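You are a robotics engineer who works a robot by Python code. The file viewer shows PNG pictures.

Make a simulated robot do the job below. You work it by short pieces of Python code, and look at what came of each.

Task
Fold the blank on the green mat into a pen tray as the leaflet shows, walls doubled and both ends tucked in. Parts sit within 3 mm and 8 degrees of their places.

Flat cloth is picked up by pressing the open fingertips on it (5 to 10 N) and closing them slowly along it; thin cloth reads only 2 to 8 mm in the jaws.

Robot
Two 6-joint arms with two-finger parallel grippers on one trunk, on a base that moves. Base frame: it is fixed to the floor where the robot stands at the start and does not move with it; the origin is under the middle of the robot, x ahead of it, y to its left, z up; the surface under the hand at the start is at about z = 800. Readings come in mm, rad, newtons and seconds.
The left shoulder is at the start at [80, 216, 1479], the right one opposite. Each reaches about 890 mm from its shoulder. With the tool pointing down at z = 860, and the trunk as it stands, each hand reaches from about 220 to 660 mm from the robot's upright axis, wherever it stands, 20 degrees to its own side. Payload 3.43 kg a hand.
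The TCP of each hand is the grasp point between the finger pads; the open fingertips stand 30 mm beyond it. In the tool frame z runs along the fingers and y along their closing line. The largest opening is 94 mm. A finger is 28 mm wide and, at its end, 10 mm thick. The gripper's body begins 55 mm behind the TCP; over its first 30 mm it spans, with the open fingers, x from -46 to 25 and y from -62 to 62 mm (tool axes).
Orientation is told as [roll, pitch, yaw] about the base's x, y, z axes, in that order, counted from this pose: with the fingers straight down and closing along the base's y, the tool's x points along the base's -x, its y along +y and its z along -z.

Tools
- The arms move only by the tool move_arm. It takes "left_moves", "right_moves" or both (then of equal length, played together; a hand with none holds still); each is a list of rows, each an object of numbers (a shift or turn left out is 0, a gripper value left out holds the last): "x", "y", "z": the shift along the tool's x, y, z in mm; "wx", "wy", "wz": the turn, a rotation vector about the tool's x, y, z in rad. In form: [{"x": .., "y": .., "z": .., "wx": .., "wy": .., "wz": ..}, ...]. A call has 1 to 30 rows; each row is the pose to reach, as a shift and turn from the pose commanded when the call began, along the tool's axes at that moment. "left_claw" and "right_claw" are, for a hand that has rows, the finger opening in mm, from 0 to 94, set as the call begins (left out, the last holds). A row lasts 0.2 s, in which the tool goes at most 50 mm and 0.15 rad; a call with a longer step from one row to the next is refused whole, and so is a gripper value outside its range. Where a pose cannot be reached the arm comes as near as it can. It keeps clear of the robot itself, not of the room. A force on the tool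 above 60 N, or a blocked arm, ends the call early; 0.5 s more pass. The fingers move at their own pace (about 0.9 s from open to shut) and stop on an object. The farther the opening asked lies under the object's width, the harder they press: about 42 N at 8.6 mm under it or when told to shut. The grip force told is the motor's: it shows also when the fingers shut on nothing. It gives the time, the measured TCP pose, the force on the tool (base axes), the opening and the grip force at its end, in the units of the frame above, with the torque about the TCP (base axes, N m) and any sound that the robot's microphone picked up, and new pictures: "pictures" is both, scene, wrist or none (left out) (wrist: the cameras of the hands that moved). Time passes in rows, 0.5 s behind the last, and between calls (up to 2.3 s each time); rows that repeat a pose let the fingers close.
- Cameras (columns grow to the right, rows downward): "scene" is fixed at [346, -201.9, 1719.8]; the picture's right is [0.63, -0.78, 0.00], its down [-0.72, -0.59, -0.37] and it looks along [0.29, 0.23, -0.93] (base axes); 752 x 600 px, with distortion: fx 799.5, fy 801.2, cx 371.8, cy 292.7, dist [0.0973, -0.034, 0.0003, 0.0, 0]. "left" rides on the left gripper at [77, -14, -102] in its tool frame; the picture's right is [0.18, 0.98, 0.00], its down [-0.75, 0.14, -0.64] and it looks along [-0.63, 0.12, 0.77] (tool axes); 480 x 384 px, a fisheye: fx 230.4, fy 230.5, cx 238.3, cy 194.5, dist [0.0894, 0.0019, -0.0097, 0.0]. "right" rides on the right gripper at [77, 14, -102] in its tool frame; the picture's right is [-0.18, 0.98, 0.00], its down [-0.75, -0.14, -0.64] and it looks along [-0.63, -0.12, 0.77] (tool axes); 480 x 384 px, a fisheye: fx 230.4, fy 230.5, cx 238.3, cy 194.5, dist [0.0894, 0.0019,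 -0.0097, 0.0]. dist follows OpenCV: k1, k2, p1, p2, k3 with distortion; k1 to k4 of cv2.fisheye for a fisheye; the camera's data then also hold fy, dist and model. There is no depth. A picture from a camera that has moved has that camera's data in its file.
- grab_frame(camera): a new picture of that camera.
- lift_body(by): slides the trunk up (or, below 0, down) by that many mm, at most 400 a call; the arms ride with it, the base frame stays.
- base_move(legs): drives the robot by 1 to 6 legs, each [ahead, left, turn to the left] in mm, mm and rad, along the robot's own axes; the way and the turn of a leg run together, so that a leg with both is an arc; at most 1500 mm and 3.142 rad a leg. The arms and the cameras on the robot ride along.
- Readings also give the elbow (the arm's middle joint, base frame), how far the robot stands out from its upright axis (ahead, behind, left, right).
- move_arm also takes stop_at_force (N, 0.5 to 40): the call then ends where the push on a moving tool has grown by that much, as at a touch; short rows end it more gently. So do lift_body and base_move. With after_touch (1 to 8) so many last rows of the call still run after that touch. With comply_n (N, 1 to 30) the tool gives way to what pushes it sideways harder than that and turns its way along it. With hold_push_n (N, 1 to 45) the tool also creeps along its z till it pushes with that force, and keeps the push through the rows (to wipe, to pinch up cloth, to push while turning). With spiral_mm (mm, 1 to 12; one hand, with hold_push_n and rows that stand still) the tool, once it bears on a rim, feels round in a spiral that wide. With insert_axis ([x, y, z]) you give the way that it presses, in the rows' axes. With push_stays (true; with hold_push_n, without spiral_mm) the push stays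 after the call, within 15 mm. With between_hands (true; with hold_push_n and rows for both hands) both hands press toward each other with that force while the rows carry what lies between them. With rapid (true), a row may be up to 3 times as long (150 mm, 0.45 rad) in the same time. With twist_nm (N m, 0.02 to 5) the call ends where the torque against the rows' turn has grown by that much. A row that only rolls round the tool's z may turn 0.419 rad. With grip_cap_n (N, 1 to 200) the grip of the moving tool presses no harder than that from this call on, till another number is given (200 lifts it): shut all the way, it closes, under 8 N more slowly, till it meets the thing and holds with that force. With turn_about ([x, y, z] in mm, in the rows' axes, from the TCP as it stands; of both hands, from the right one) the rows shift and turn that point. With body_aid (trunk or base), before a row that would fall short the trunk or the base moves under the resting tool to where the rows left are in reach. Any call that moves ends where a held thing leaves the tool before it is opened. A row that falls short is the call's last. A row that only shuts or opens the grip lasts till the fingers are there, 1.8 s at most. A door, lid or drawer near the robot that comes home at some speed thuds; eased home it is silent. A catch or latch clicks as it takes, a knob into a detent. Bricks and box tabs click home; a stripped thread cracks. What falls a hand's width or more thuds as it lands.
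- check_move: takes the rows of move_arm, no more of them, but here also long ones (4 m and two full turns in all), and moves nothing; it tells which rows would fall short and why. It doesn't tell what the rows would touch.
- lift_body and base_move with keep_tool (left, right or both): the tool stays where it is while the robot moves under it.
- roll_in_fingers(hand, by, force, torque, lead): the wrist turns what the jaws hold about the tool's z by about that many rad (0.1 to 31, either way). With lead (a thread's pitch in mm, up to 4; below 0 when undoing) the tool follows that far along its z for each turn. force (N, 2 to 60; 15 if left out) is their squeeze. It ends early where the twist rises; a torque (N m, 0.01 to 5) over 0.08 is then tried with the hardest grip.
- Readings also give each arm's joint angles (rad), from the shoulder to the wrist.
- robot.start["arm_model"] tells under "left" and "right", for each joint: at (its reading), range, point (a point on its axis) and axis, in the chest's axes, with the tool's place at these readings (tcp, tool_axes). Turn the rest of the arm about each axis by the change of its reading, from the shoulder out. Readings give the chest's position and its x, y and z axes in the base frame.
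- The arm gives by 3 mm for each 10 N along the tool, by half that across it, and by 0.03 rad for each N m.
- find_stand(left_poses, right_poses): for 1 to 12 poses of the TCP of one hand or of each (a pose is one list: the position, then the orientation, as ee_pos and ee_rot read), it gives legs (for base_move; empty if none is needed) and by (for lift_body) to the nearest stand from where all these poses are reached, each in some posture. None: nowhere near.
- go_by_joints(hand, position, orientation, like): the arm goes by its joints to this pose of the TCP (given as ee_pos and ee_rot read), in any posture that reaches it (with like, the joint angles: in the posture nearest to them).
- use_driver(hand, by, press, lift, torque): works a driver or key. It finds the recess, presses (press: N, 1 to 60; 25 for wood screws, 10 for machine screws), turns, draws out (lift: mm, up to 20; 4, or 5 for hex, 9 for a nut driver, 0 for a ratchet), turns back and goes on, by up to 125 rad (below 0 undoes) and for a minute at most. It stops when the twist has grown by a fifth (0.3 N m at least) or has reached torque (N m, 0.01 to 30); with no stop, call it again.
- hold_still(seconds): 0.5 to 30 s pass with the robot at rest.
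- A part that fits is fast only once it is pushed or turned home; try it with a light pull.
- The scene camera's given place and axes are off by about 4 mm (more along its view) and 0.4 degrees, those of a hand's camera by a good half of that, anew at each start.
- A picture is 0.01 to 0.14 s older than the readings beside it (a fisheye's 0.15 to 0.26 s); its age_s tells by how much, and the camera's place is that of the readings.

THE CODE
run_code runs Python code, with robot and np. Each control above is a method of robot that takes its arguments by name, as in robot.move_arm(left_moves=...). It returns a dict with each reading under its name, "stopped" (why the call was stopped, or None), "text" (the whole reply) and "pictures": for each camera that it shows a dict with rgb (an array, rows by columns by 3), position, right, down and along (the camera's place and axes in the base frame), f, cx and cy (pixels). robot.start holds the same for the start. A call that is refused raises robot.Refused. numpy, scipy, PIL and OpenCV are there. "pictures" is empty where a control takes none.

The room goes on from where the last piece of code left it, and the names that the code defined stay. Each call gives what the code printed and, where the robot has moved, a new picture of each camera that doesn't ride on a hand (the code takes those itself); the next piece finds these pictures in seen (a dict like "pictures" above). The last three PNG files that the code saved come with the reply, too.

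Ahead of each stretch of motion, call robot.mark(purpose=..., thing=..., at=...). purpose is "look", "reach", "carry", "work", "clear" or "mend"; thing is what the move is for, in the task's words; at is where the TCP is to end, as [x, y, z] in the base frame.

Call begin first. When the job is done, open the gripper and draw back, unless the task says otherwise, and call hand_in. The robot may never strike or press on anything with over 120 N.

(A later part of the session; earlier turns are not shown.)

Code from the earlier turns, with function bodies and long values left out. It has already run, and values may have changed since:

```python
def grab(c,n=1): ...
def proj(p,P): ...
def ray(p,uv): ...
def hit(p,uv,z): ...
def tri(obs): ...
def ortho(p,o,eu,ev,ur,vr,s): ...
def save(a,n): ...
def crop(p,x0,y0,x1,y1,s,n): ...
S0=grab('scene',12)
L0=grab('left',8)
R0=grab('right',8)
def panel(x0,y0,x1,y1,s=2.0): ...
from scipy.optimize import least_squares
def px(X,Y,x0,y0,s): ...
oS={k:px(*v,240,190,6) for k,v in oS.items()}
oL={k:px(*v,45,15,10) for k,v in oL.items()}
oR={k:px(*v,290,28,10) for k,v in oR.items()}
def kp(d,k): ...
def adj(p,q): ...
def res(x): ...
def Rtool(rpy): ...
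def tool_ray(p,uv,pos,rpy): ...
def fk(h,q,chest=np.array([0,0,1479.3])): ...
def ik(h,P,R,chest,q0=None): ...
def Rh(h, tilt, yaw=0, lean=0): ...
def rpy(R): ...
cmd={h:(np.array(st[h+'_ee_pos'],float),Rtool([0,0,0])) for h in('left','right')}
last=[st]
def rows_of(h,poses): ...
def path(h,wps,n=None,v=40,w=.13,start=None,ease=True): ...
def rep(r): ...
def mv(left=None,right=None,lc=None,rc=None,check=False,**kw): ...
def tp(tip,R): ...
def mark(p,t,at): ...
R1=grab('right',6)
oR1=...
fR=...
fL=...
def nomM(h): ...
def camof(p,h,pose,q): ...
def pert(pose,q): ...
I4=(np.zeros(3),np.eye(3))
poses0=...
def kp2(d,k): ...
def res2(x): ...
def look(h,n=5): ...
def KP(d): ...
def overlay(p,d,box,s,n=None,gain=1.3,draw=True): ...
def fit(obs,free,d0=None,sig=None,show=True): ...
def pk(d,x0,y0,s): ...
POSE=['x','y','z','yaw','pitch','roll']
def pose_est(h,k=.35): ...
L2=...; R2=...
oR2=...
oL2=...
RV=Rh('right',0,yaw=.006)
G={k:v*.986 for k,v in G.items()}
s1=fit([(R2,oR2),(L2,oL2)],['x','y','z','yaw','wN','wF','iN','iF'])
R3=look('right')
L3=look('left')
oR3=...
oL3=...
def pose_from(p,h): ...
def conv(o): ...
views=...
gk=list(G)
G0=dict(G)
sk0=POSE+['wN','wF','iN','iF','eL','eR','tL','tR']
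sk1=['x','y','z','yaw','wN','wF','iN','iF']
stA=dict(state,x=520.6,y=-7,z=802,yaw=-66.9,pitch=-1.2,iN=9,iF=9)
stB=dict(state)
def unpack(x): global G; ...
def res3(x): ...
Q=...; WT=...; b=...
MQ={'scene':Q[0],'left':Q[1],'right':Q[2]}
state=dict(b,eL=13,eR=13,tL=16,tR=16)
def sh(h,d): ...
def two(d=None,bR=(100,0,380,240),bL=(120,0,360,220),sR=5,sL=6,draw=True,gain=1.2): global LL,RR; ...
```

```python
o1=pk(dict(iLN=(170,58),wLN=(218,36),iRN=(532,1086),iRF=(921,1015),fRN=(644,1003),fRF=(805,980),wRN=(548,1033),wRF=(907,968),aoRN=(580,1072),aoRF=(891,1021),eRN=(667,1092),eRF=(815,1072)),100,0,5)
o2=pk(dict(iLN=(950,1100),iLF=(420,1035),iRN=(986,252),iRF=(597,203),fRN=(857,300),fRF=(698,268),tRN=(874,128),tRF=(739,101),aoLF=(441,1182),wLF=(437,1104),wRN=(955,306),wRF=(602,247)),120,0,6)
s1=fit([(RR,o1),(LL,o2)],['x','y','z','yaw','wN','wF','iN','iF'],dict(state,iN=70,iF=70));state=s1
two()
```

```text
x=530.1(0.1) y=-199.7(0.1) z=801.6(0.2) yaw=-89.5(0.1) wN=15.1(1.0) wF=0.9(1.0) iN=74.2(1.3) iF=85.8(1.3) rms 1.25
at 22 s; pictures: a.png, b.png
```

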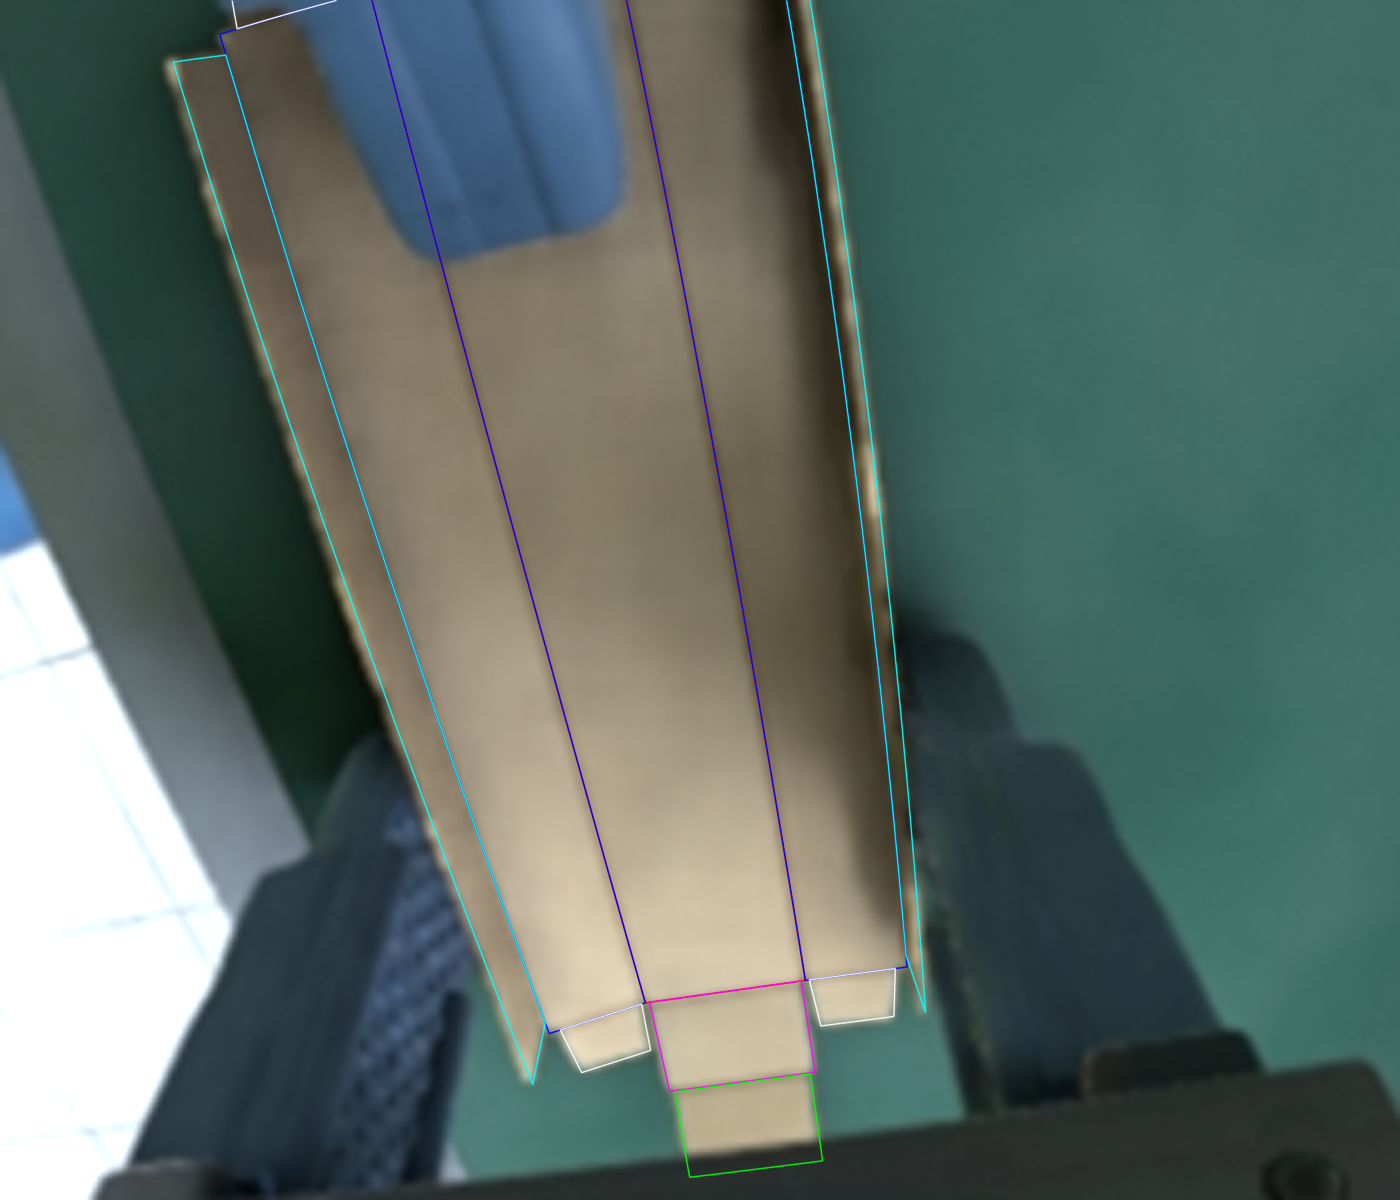

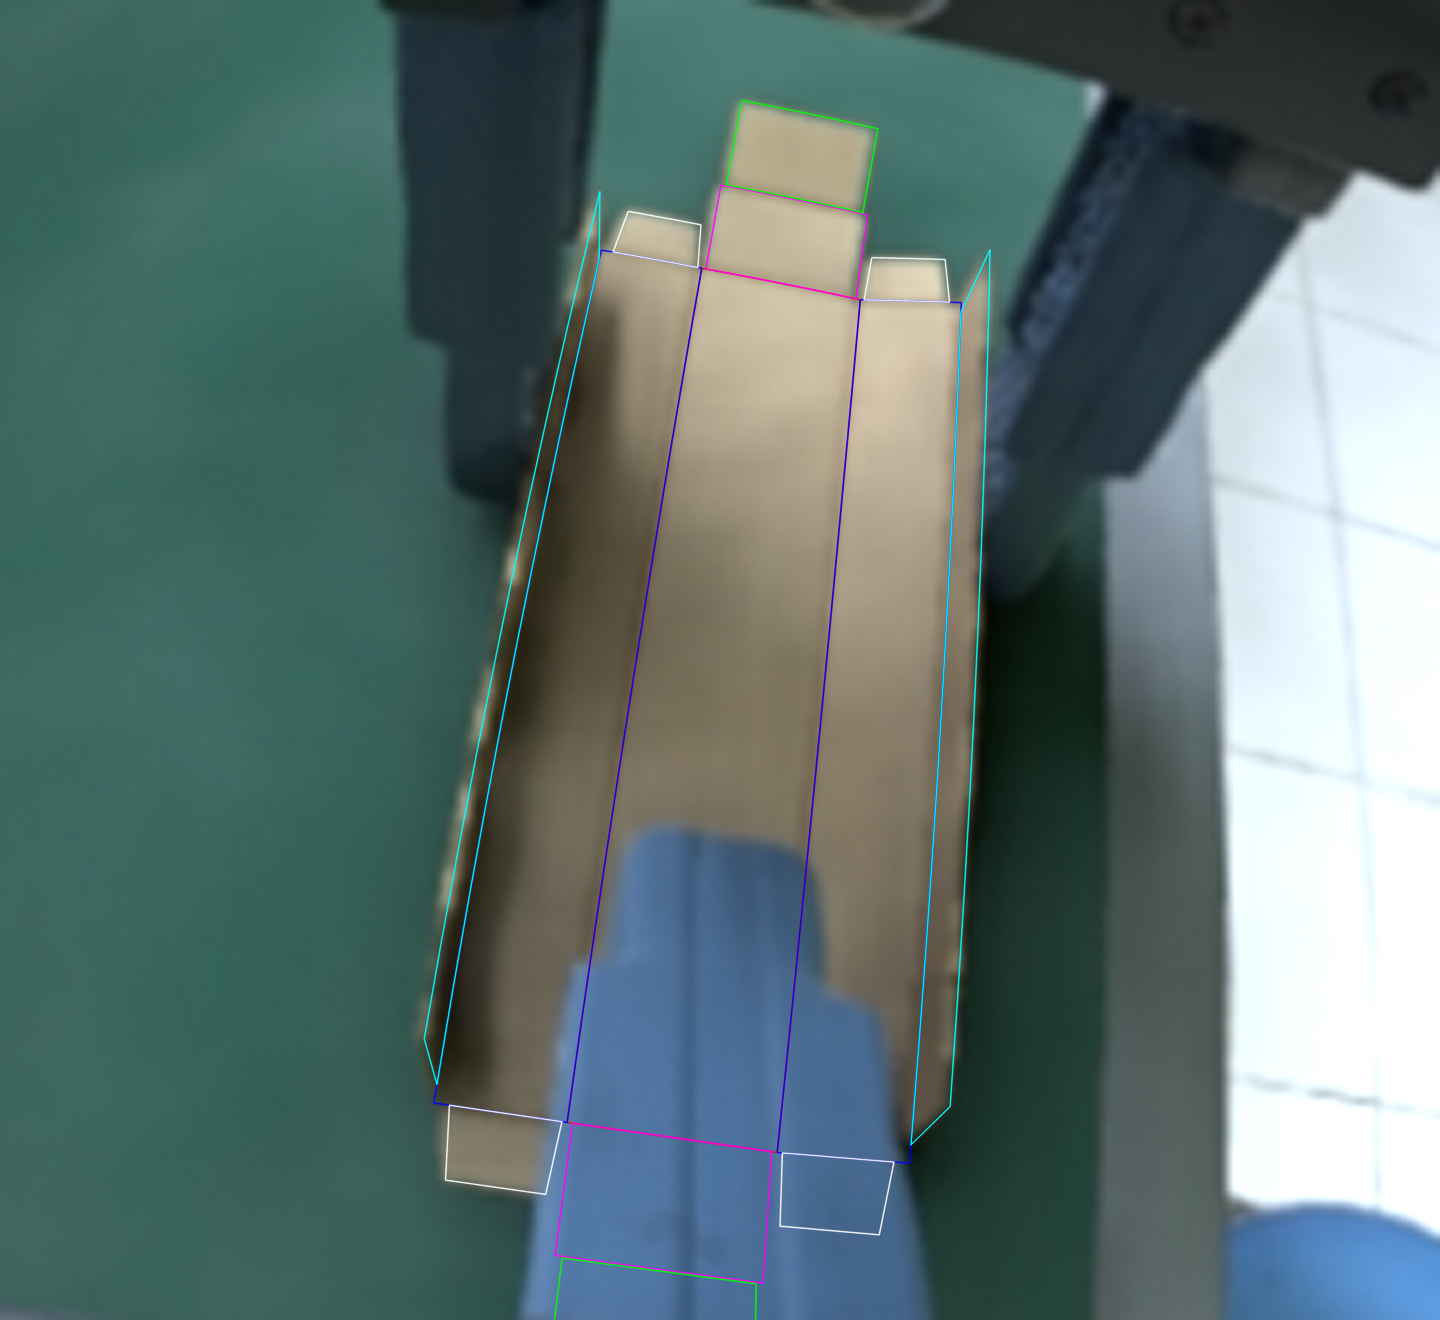

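```python
zs=[1.5,3.2,4.6,5.6,6.4,7.0,7.5,7.9,8.2,8.4]
r=mv([sh('left',[0,0,-1])]*len(zs),[sh('right',[0,0,z]) for z in zs],rc=41,grip_cap_n=7)
state.update(wN=60,wF=60,iN=45,iF=50)
two()
```

```text
t 24.3 stopped None chest z 1350.8 {"left joints allow a turn about the tool's z of": [4.712, -1.222], "right joints allow a turn about the tool's z of": [1.396, -4.538]}
  left tip [ 530.42 -151.56  815.08] err [ 0.  -0.2  2.9] [-0.37 -0.14  0.08] F [-0.2, 0.3, 5.2] T [-0.09, -0.04, -0.03] w 0.0 g 24.9
  right tip [ 530.33 -227.47  812.  ] err [-0.1  0.5 -0.2] [ 0.06 -0.06 -0.24] F [0.1, -0.3, 0.5] T [0.01, -0.01, 0.04] w 40.0 g 0.3
   ["left joints allow a turn about the tool's z of: [4.712, -1.222]", "right joints allow a turn about the tool's z of: [1.396, -4.538]"]
at 24 s; pictures: scene, a.png, b.png
```

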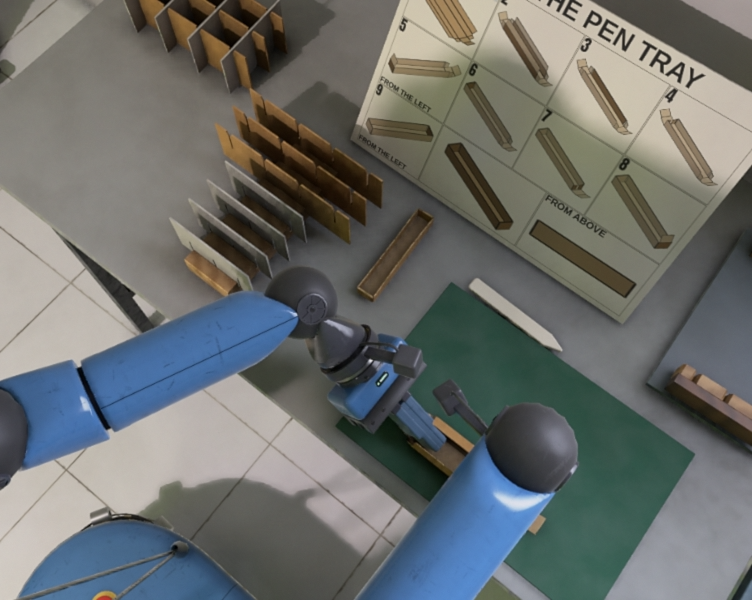

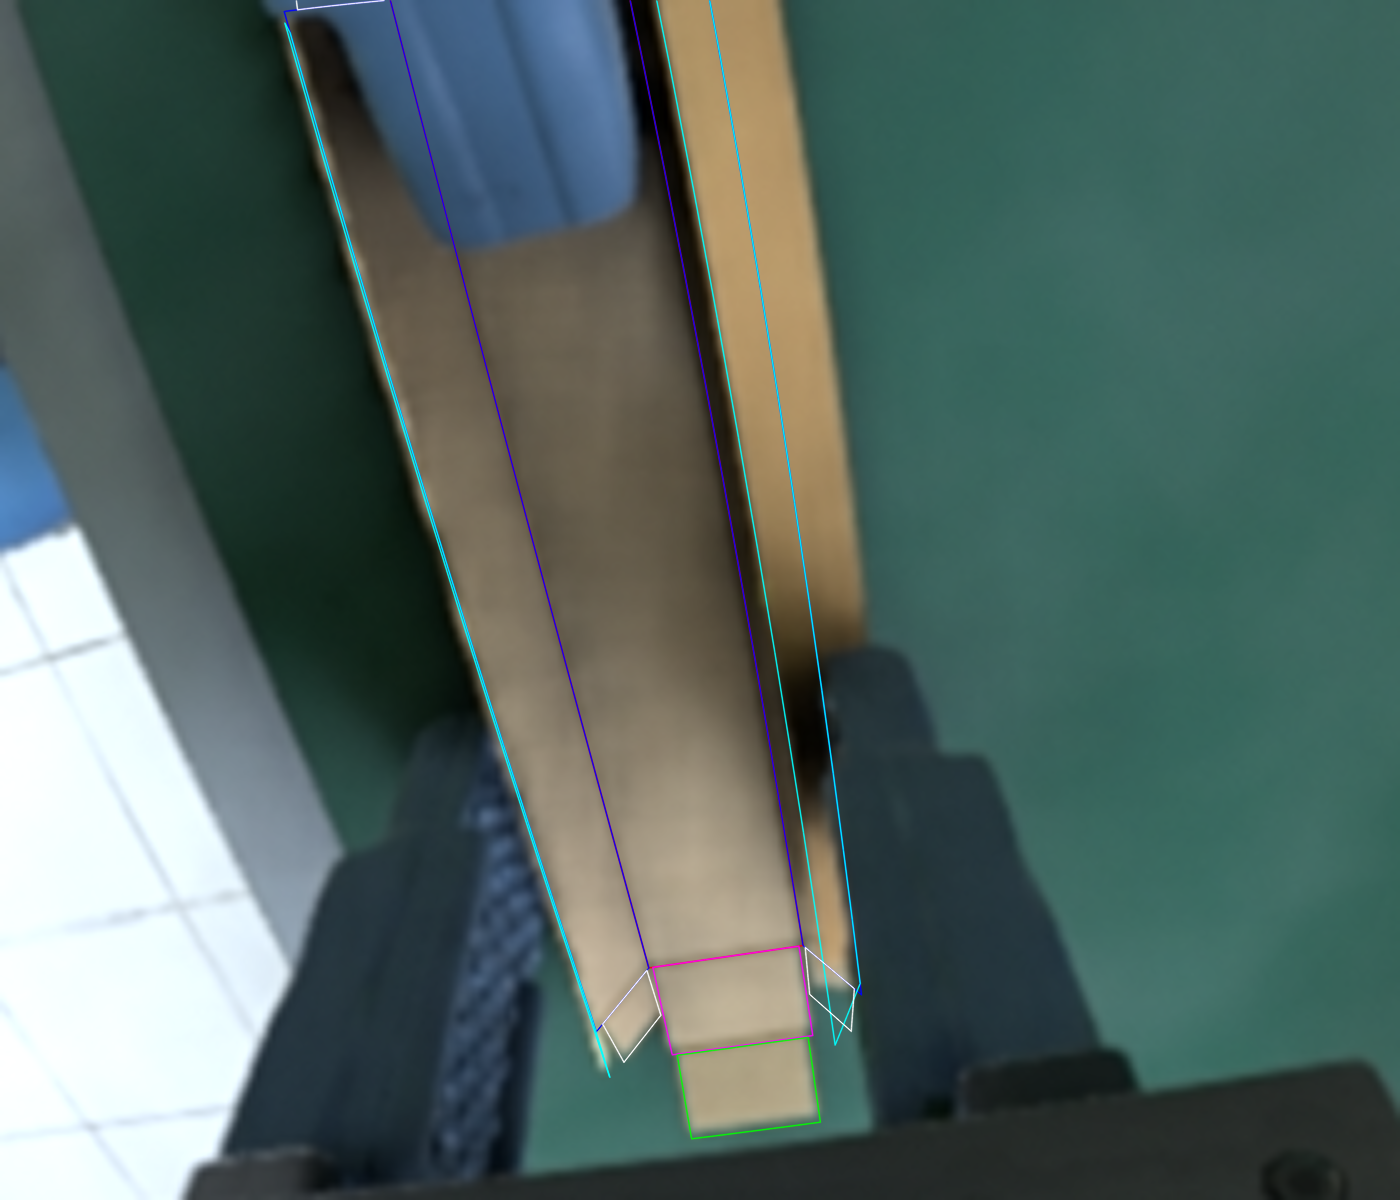

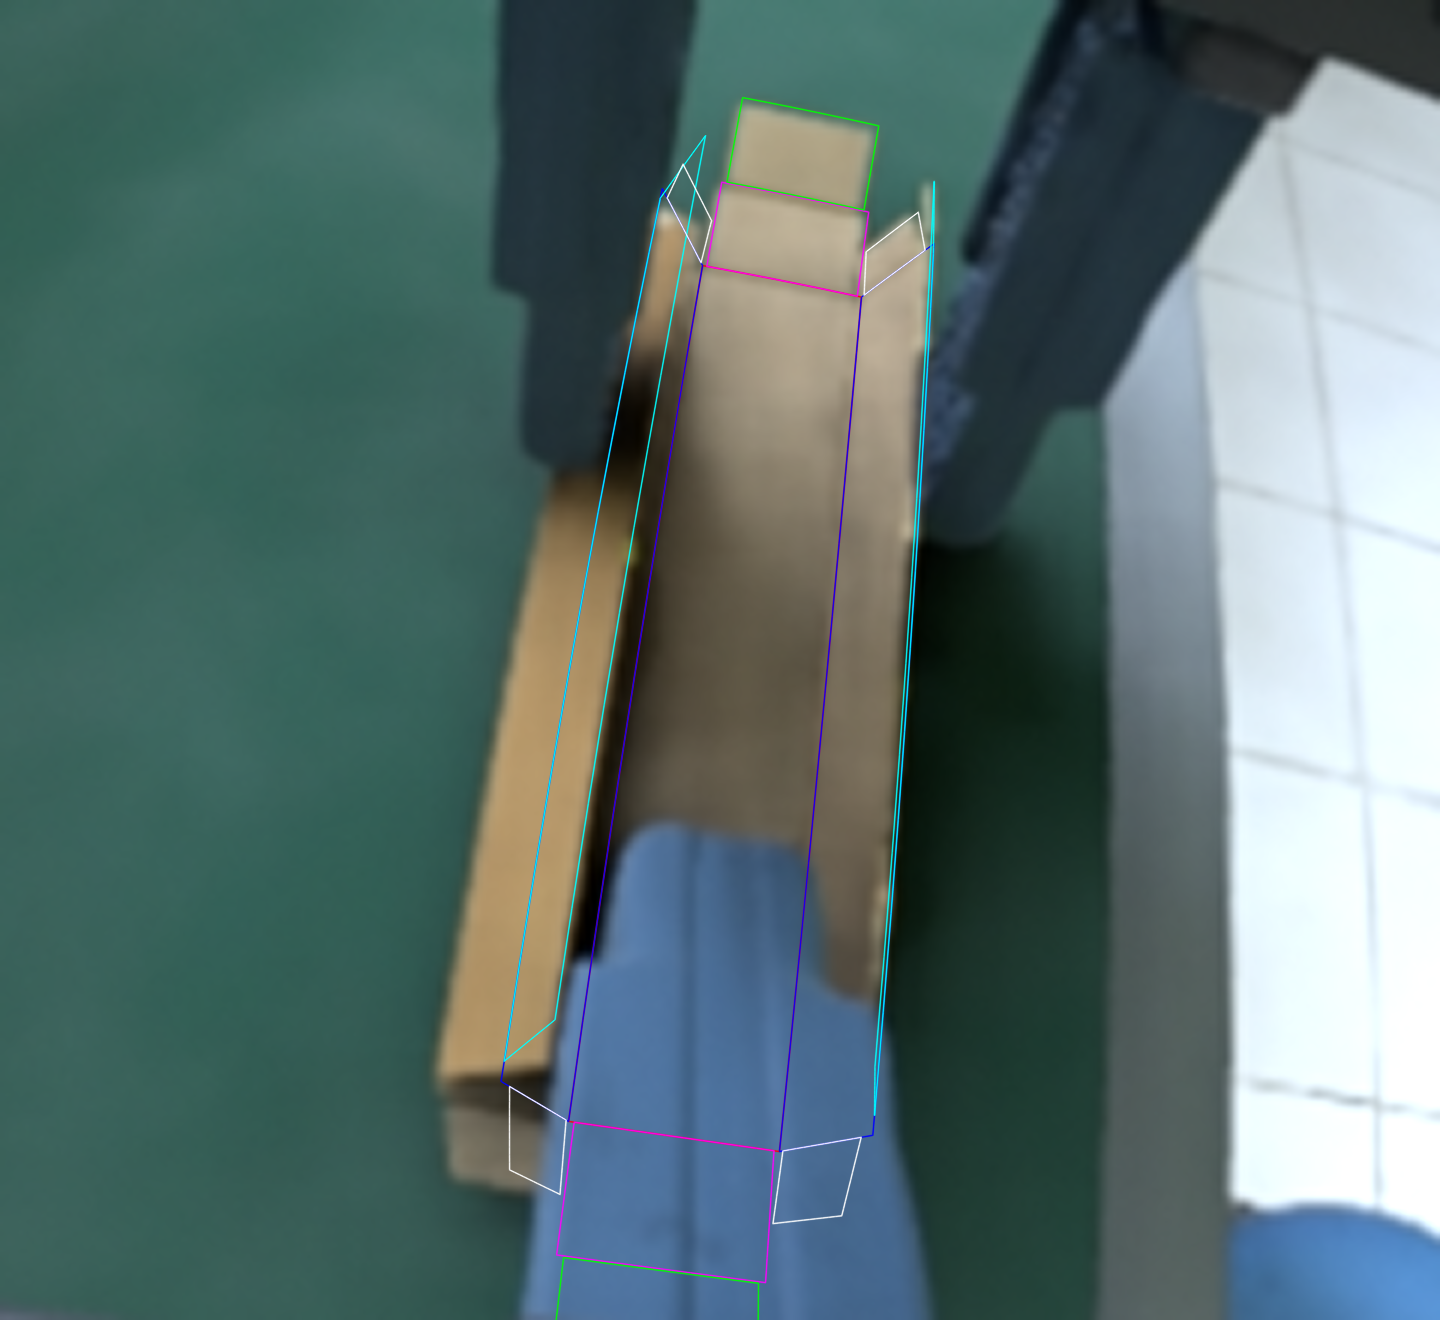

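```python
o1=pk(dict(iRN=(603,1074),fRN=(649,967),aoRN=(622,1057),eRN=(672,1056),eRF=(812,1036),tRN=(690,1134),tRF=(819,1116),iRF=(812,988)),100,0,5)
o2=pk(dict(iLF=(549,1065),iRN=(928,181),fRN=(858,297),fRF=(701,266),tRN=(875,130),tRF=(739,101),aoLF=(450,1178),jLF=(437,1080),iRF=(688,212)),120,0,6)
s1=fit([(RR,o1),(LL,o2)],['x','y','z','yaw','wN','wF','iN','iF'],dict(state,wF=20,iF=130));state=s1
mark('mend','far long wall',tp([532,-228,801.5],RV)[0])
r=mv(None,path('right',[tp([532.5,-228,812],RV)],n=3)+path('right',[tp([532.5,-228,804],RV)],n=3,start=tp([532.5,-228,812],RV)),rc=66,grip_cap_n=200)
r=mv(None,path('right',[tp([532.5,-228,799],RV)],n=8,ease=False),stop_at_force=3)
state.update(wN=30,wF=9,iN=45,iF=100)
two()
```

```text
x=530.7(0.1) y=-198.6(0.2) z=802.2(0.2) yaw=-89.8(0.1) wN=59.6(1.2) wF=25.8(1.2) iN=44.7(2.4) iF=123.7(1.4) rms 1.44
t 26.4 stopped None chest z 1350.8 {"right joints allow a turn about the tool's z of": [1.396, -4.538]}
  left tip [ 530.52 -151.56  815.08] err [ 0.1 -0.2  2.9] [-0.37 -0.14  0.08] F [0.0, -0.4, 4.7] T [-0.09, -0.03, 0.01] w 0.0 g 24.6
  right tip [ 532.43 -226.87  804.1 ] err [-0.1  1.1  0.1] [ 0.06 -0.06 -0.24] F [-0.3, 0.1, 0.6] T [0.01, 0.0, -0.02] w 66.0 g 0.1
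   ["right joints allow a turn about the tool's z of: [1.396, -4.538]"]
t 28.1 stopped stopped in row 6 (right hand): the force on the tool changed by as much as was asked; the commanded pose now lies on the row's line, as far along as the tool got chest z 1350.7 {"right joints allow a turn about the tool's z of": [1.396, -4.538], 'stopped in row 6 (right hand)': "the force on the tool changed by as much as was asked; the commanded pose now lies on the row's line, as far along as the tool got"}
  left tip [ 530.22 -151.38  815.21] err [-0.1  0.   3. ] [-0.43 -0.11 -0.14] F [0.2, -0.3, 1.7] T [0.0, 0.02, -0.01] w 0.0 g 24.8
  right tip [ 532.23 -227.27  802.6 ] err [0. 0. 0.] [ 0.06 -0.06 -0.24] F [0.0, -0.4, 0.5] T [-0.04, 0.01, -0.04] w 66.0 g 0.0
   ["right joints allow a turn about the tool's z of: [1.396, -4.538]", "stopped in row 6 (right hand): the force on the tool changed by as much as was asked; the commanded pose now lies on the row's line, as far along as the tool got"]
at 28 s; pictures: scene, a.png, b.png
```

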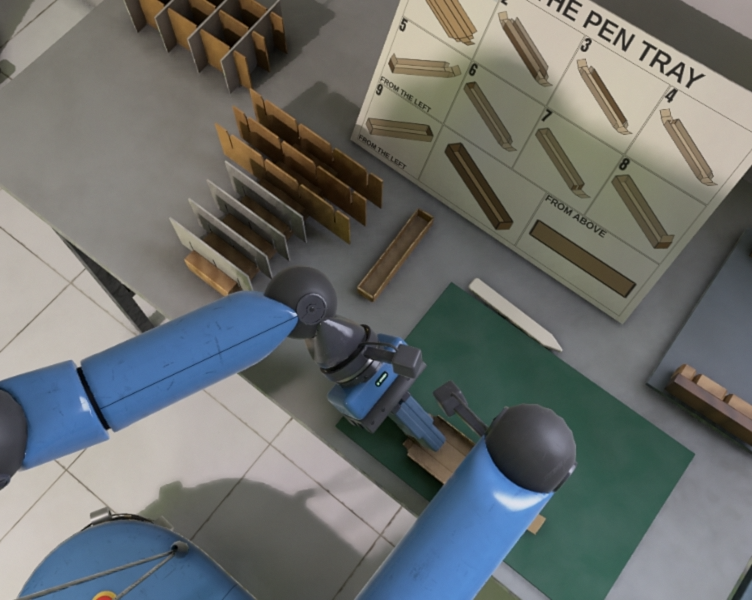

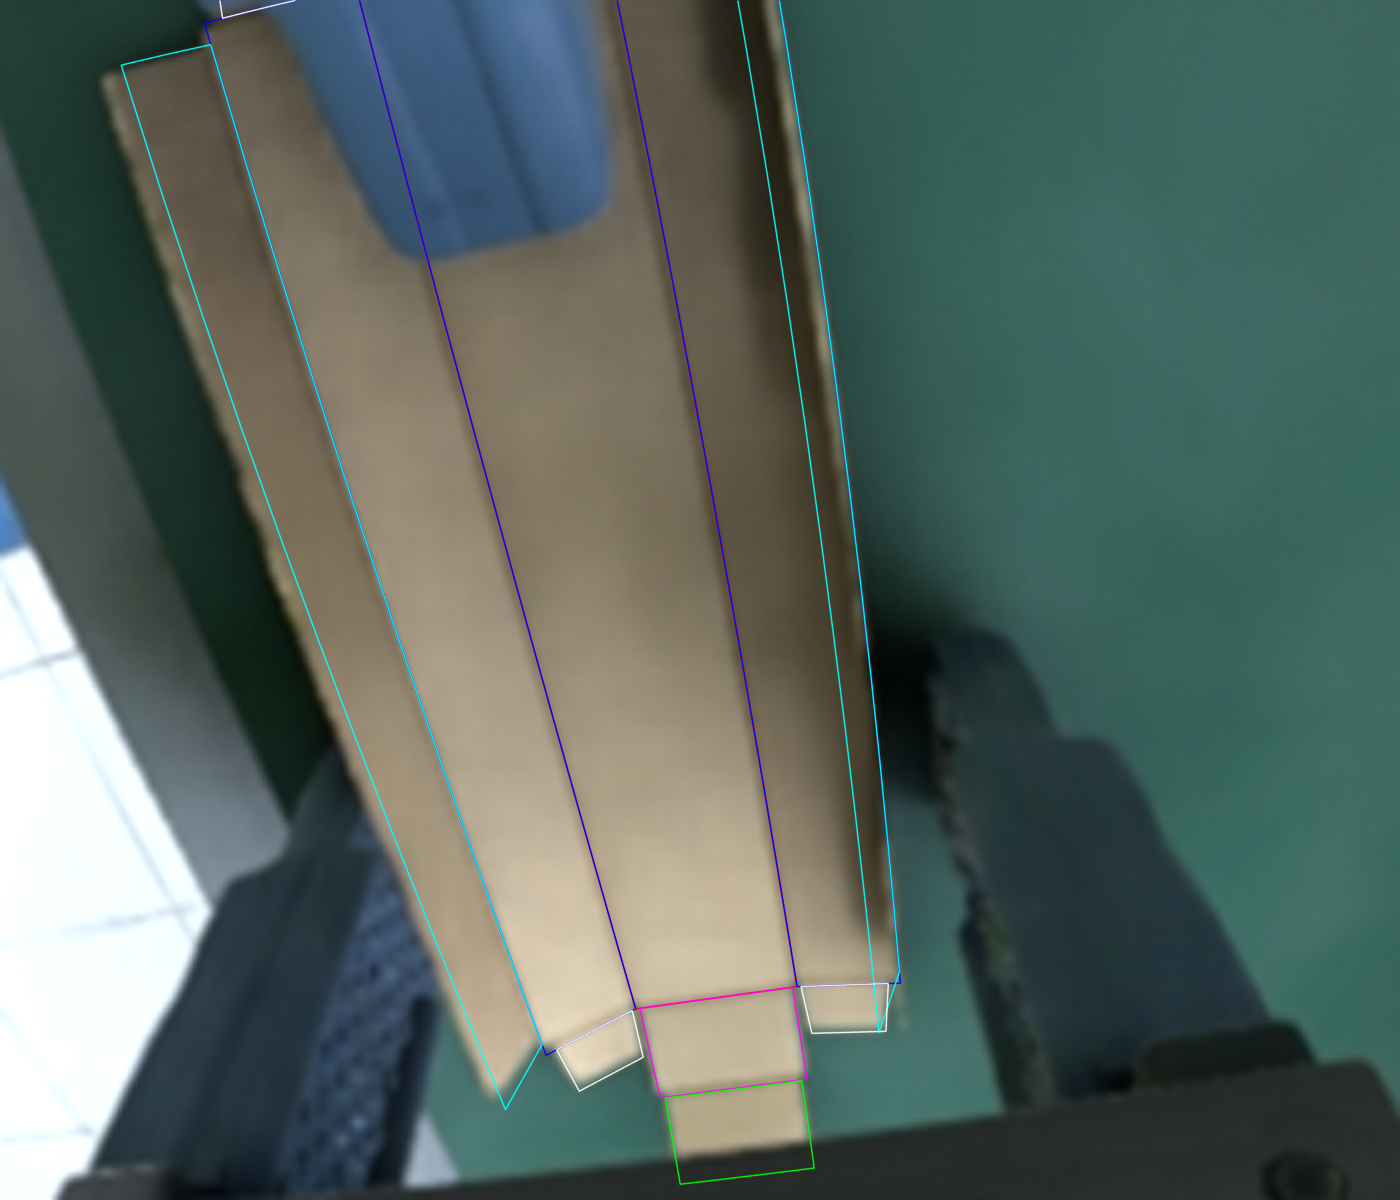

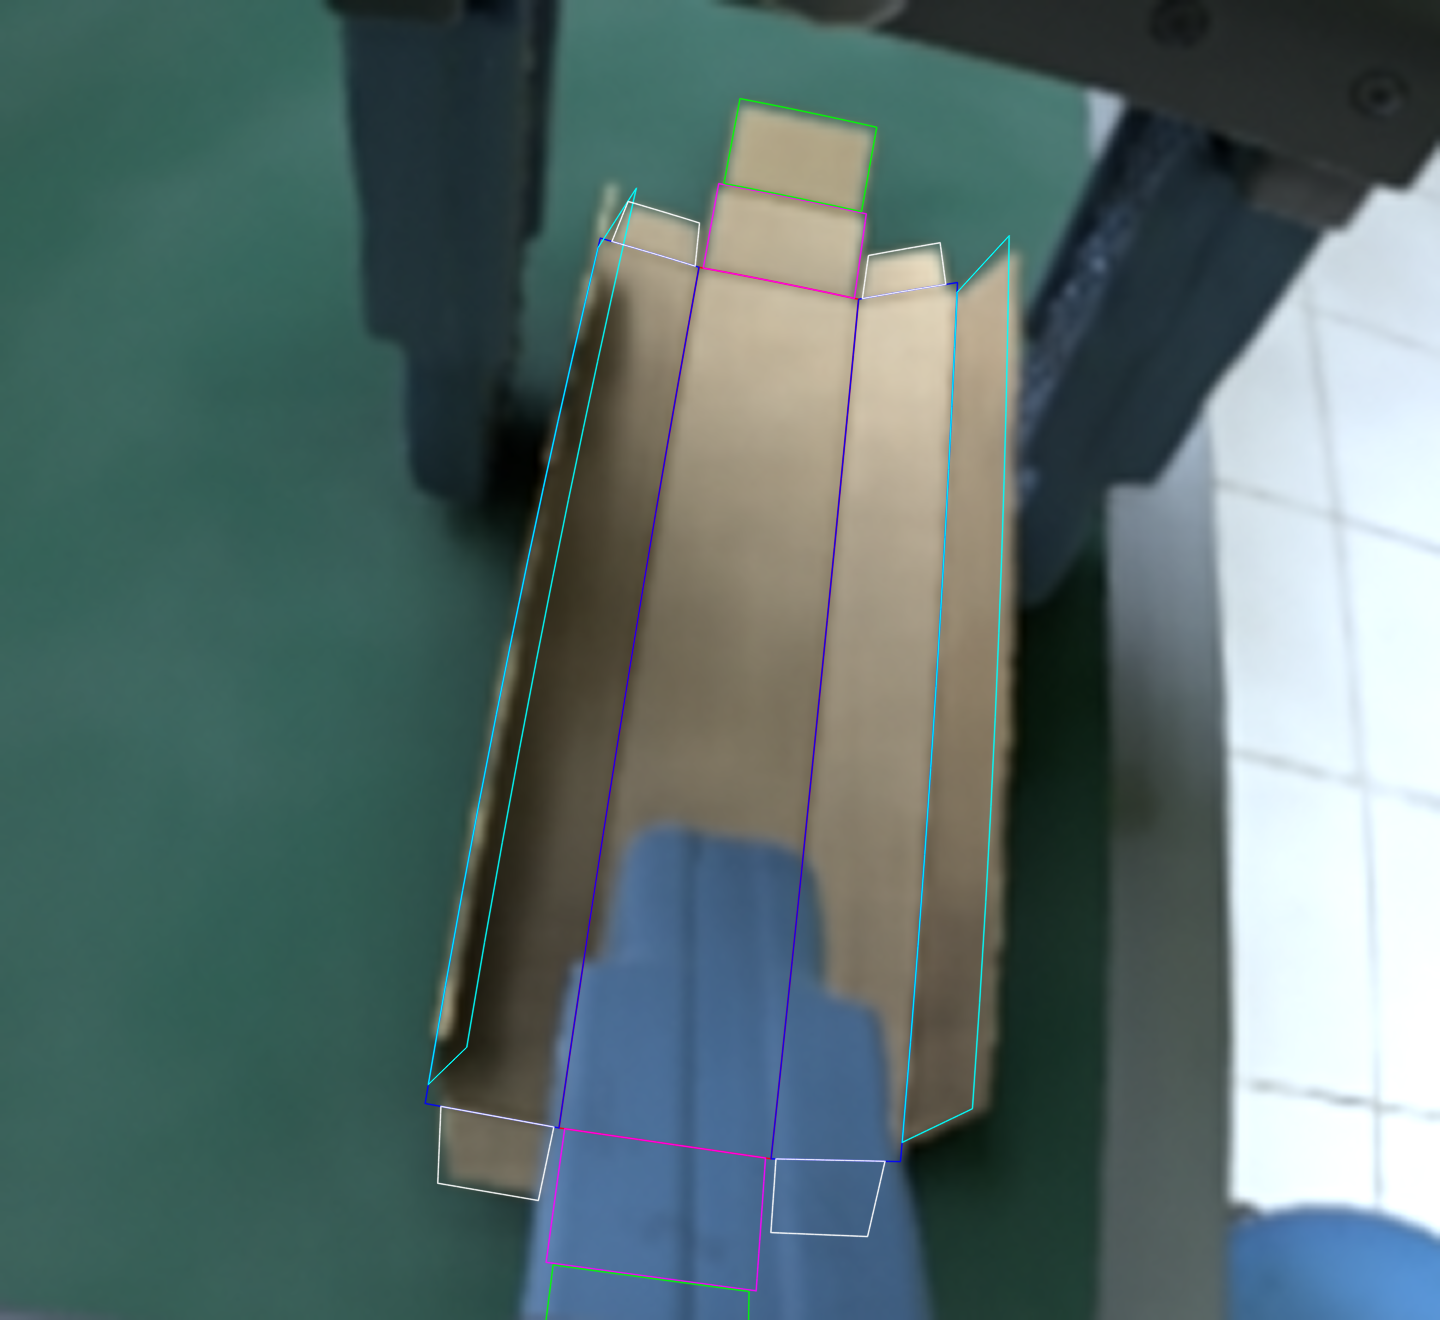

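```python
cmd['left']=(np.array(last[0]['left_ee_pos'])+[0,0,-.8],cmd['left'][1])
mark('work','long walls',tp([530.8,-227.3,811],RV)[0])
zs=[.5]*6+[1,1.7,2.4]
r=mv([sh('left',[0,0,-2.2])]*len(zs),[sh('right',[-1.3,0,z]) for z in zs],rc=51,grip_cap_n=7)
state.update(wN=40,wF=28,iN=50,iF=82)
two()
```

```text
t 30.1 stopped None chest z 1350.8 {"left joints allow a turn about the tool's z of": [4.712, -1.222], "right joints allow a turn about the tool's z of": [1.396, -4.538]}
  left tip [ 531.41 -151.13  815.58] err [1.1 0.3 3.3] [-0.6  -0.25 -0.01] F [0.0, 0.5, 5.0] T [-0.08, -0.02, 0.0] w 0.0 g 24.8
  right tip [ 530.19 -227.03  803.9 ] err [-0.8  0.3 -1.1] [-0.06 -0.17 -0.3 ] F [1.1, -1.0, -0.8] T [0.02, -0.04, -0.04] w 50.9 g 0.2
   ["left joints allow a turn about the tool's z of: [4.712, -1.222]", "right joints allow a turn about the tool's z of: [1.396, -4.538]"]
at 30 s; pictures: scene, a.png, b.png
```

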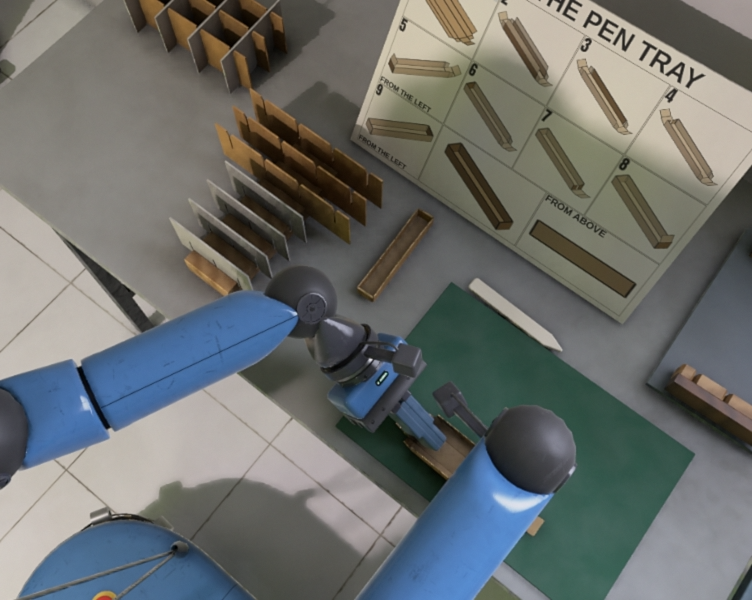

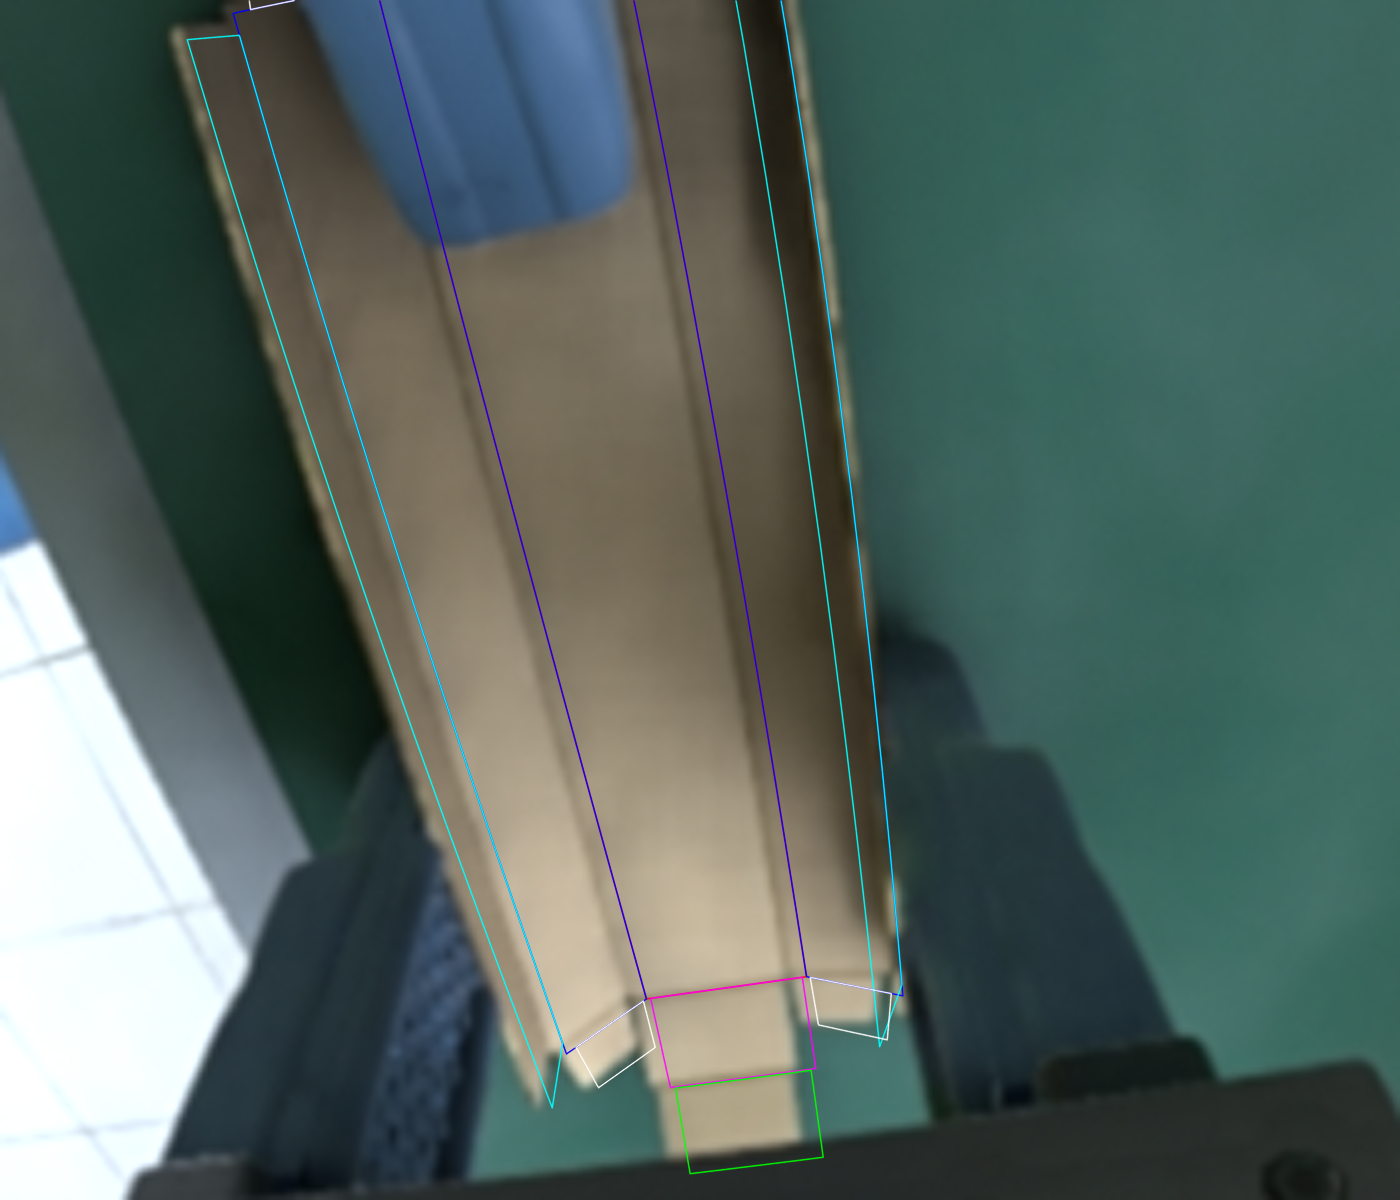

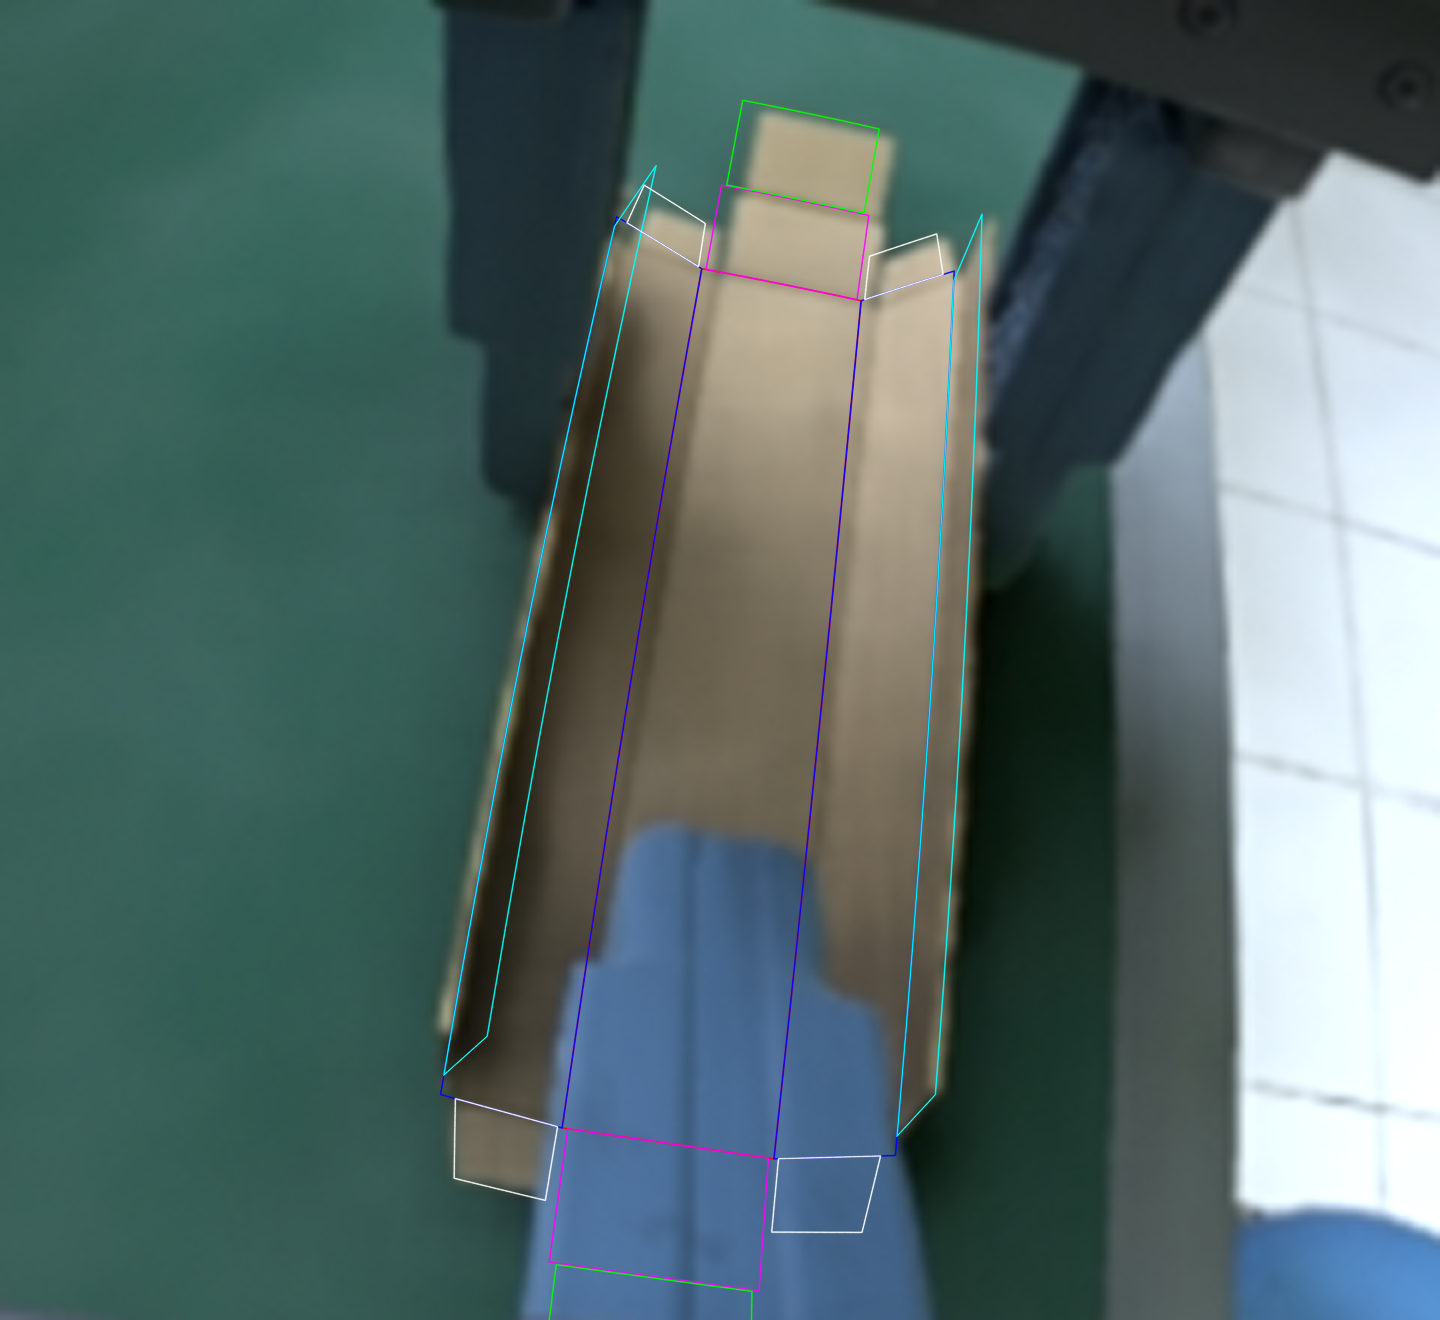

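```python
o1=pk(dict(iLN=(174,26),iRN=(540,1108),iRF=(903,1018),fRN=(627,998),fRF=(787,977),wRN=(551,1050),wRF=(890,973),aoRN=(583,1089),aoRF=(873,1023),eRN=(651,1088),eRF=(797,1068)),100,0,5)
o2=pk(dict(iLN=(940,1090),iLF=(444,1032),iRN=(994,214),iRF=(628,186),fRN=(879,304),fRF=(718,270),tRN=(897,136),tRF=(761,108),aoLF=(451,1180),aoRN=(951,235),aoRF=(651,207)),120,0,6)
s1=fit([(RR,o1)],['x','y','z','yaw','roll','wN','wF','iN','iF'])
s1=fit([(RR,o1),(LL,o2)],['x','y','z','yaw','roll','wN','wF','iN','iF']);state=s1
```

```text
x=528.4(0.2) y=-197.6(0.2) z=802.6(0.2) yaw=-90.2(0.1) roll=0.4(0.9) wN=44.3(1.7) wF=8.5(2.1) iN=49.1(2.3) iF=80.4(2.1) rms 0.64
x=528.6(0.1) y=-198.2(0.1) z=802.1(0.2) yaw=-90.4(0.1) roll=-0.5(0.6) wN=44.1(1.3) wF=9.6(1.5) iN=46.6(1.7) iF=81.5(1.4) rms 1.2
at 30 s; pictures: none, as the robot has not moved
```

```python
pl=[sh('left',[0,0,z]) for z in(-2.5,-5)]
pr=[sh('right',[0,0,-.6])]*6+[sh('right',[x,0,z]) for x,z in[(-.4,.4),(-.8,1.4),(-1.2,2.4),(-1.6,3.4),(-2.0,4.4)]]
r=mv(pl,pr,rc=46,grip_cap_n=3)
state.update(wN=50,wF=35,iN=45,iF=82)
two()
```

```text
t 33.5 stopped None chest z 1349.1 {"left joints allow a turn about the tool's z of": [4.712, -1.222], "right joints allow a turn about the tool's z of": [1.396, -4.538]}
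  left tip [ 532.46 -153.96  814.85] err [ 2.  -2.4  7.4] [-1.   -0.52  0.12] F [-0.1, 1.4, 14.1] T [-0.24, 0.03, 0.01] w 0.0 g 25.0
  right tip [ 528.89 -226.83  811.1 ] err [-0.1  0.5  1.7] [-0.06 -0.17 -0.41] F [1.9, -0.8, 0.6] T [-0.03, -0.06, -0.04] w 44.5 g 1.1
   ["left joints allow a turn about the tool's z of: [4.712, -1.222]", "right joints allow a turn about the tool's z of: [1.396, -4.538]"]
at 34 s; pictures: scene, a.png, b.png
```

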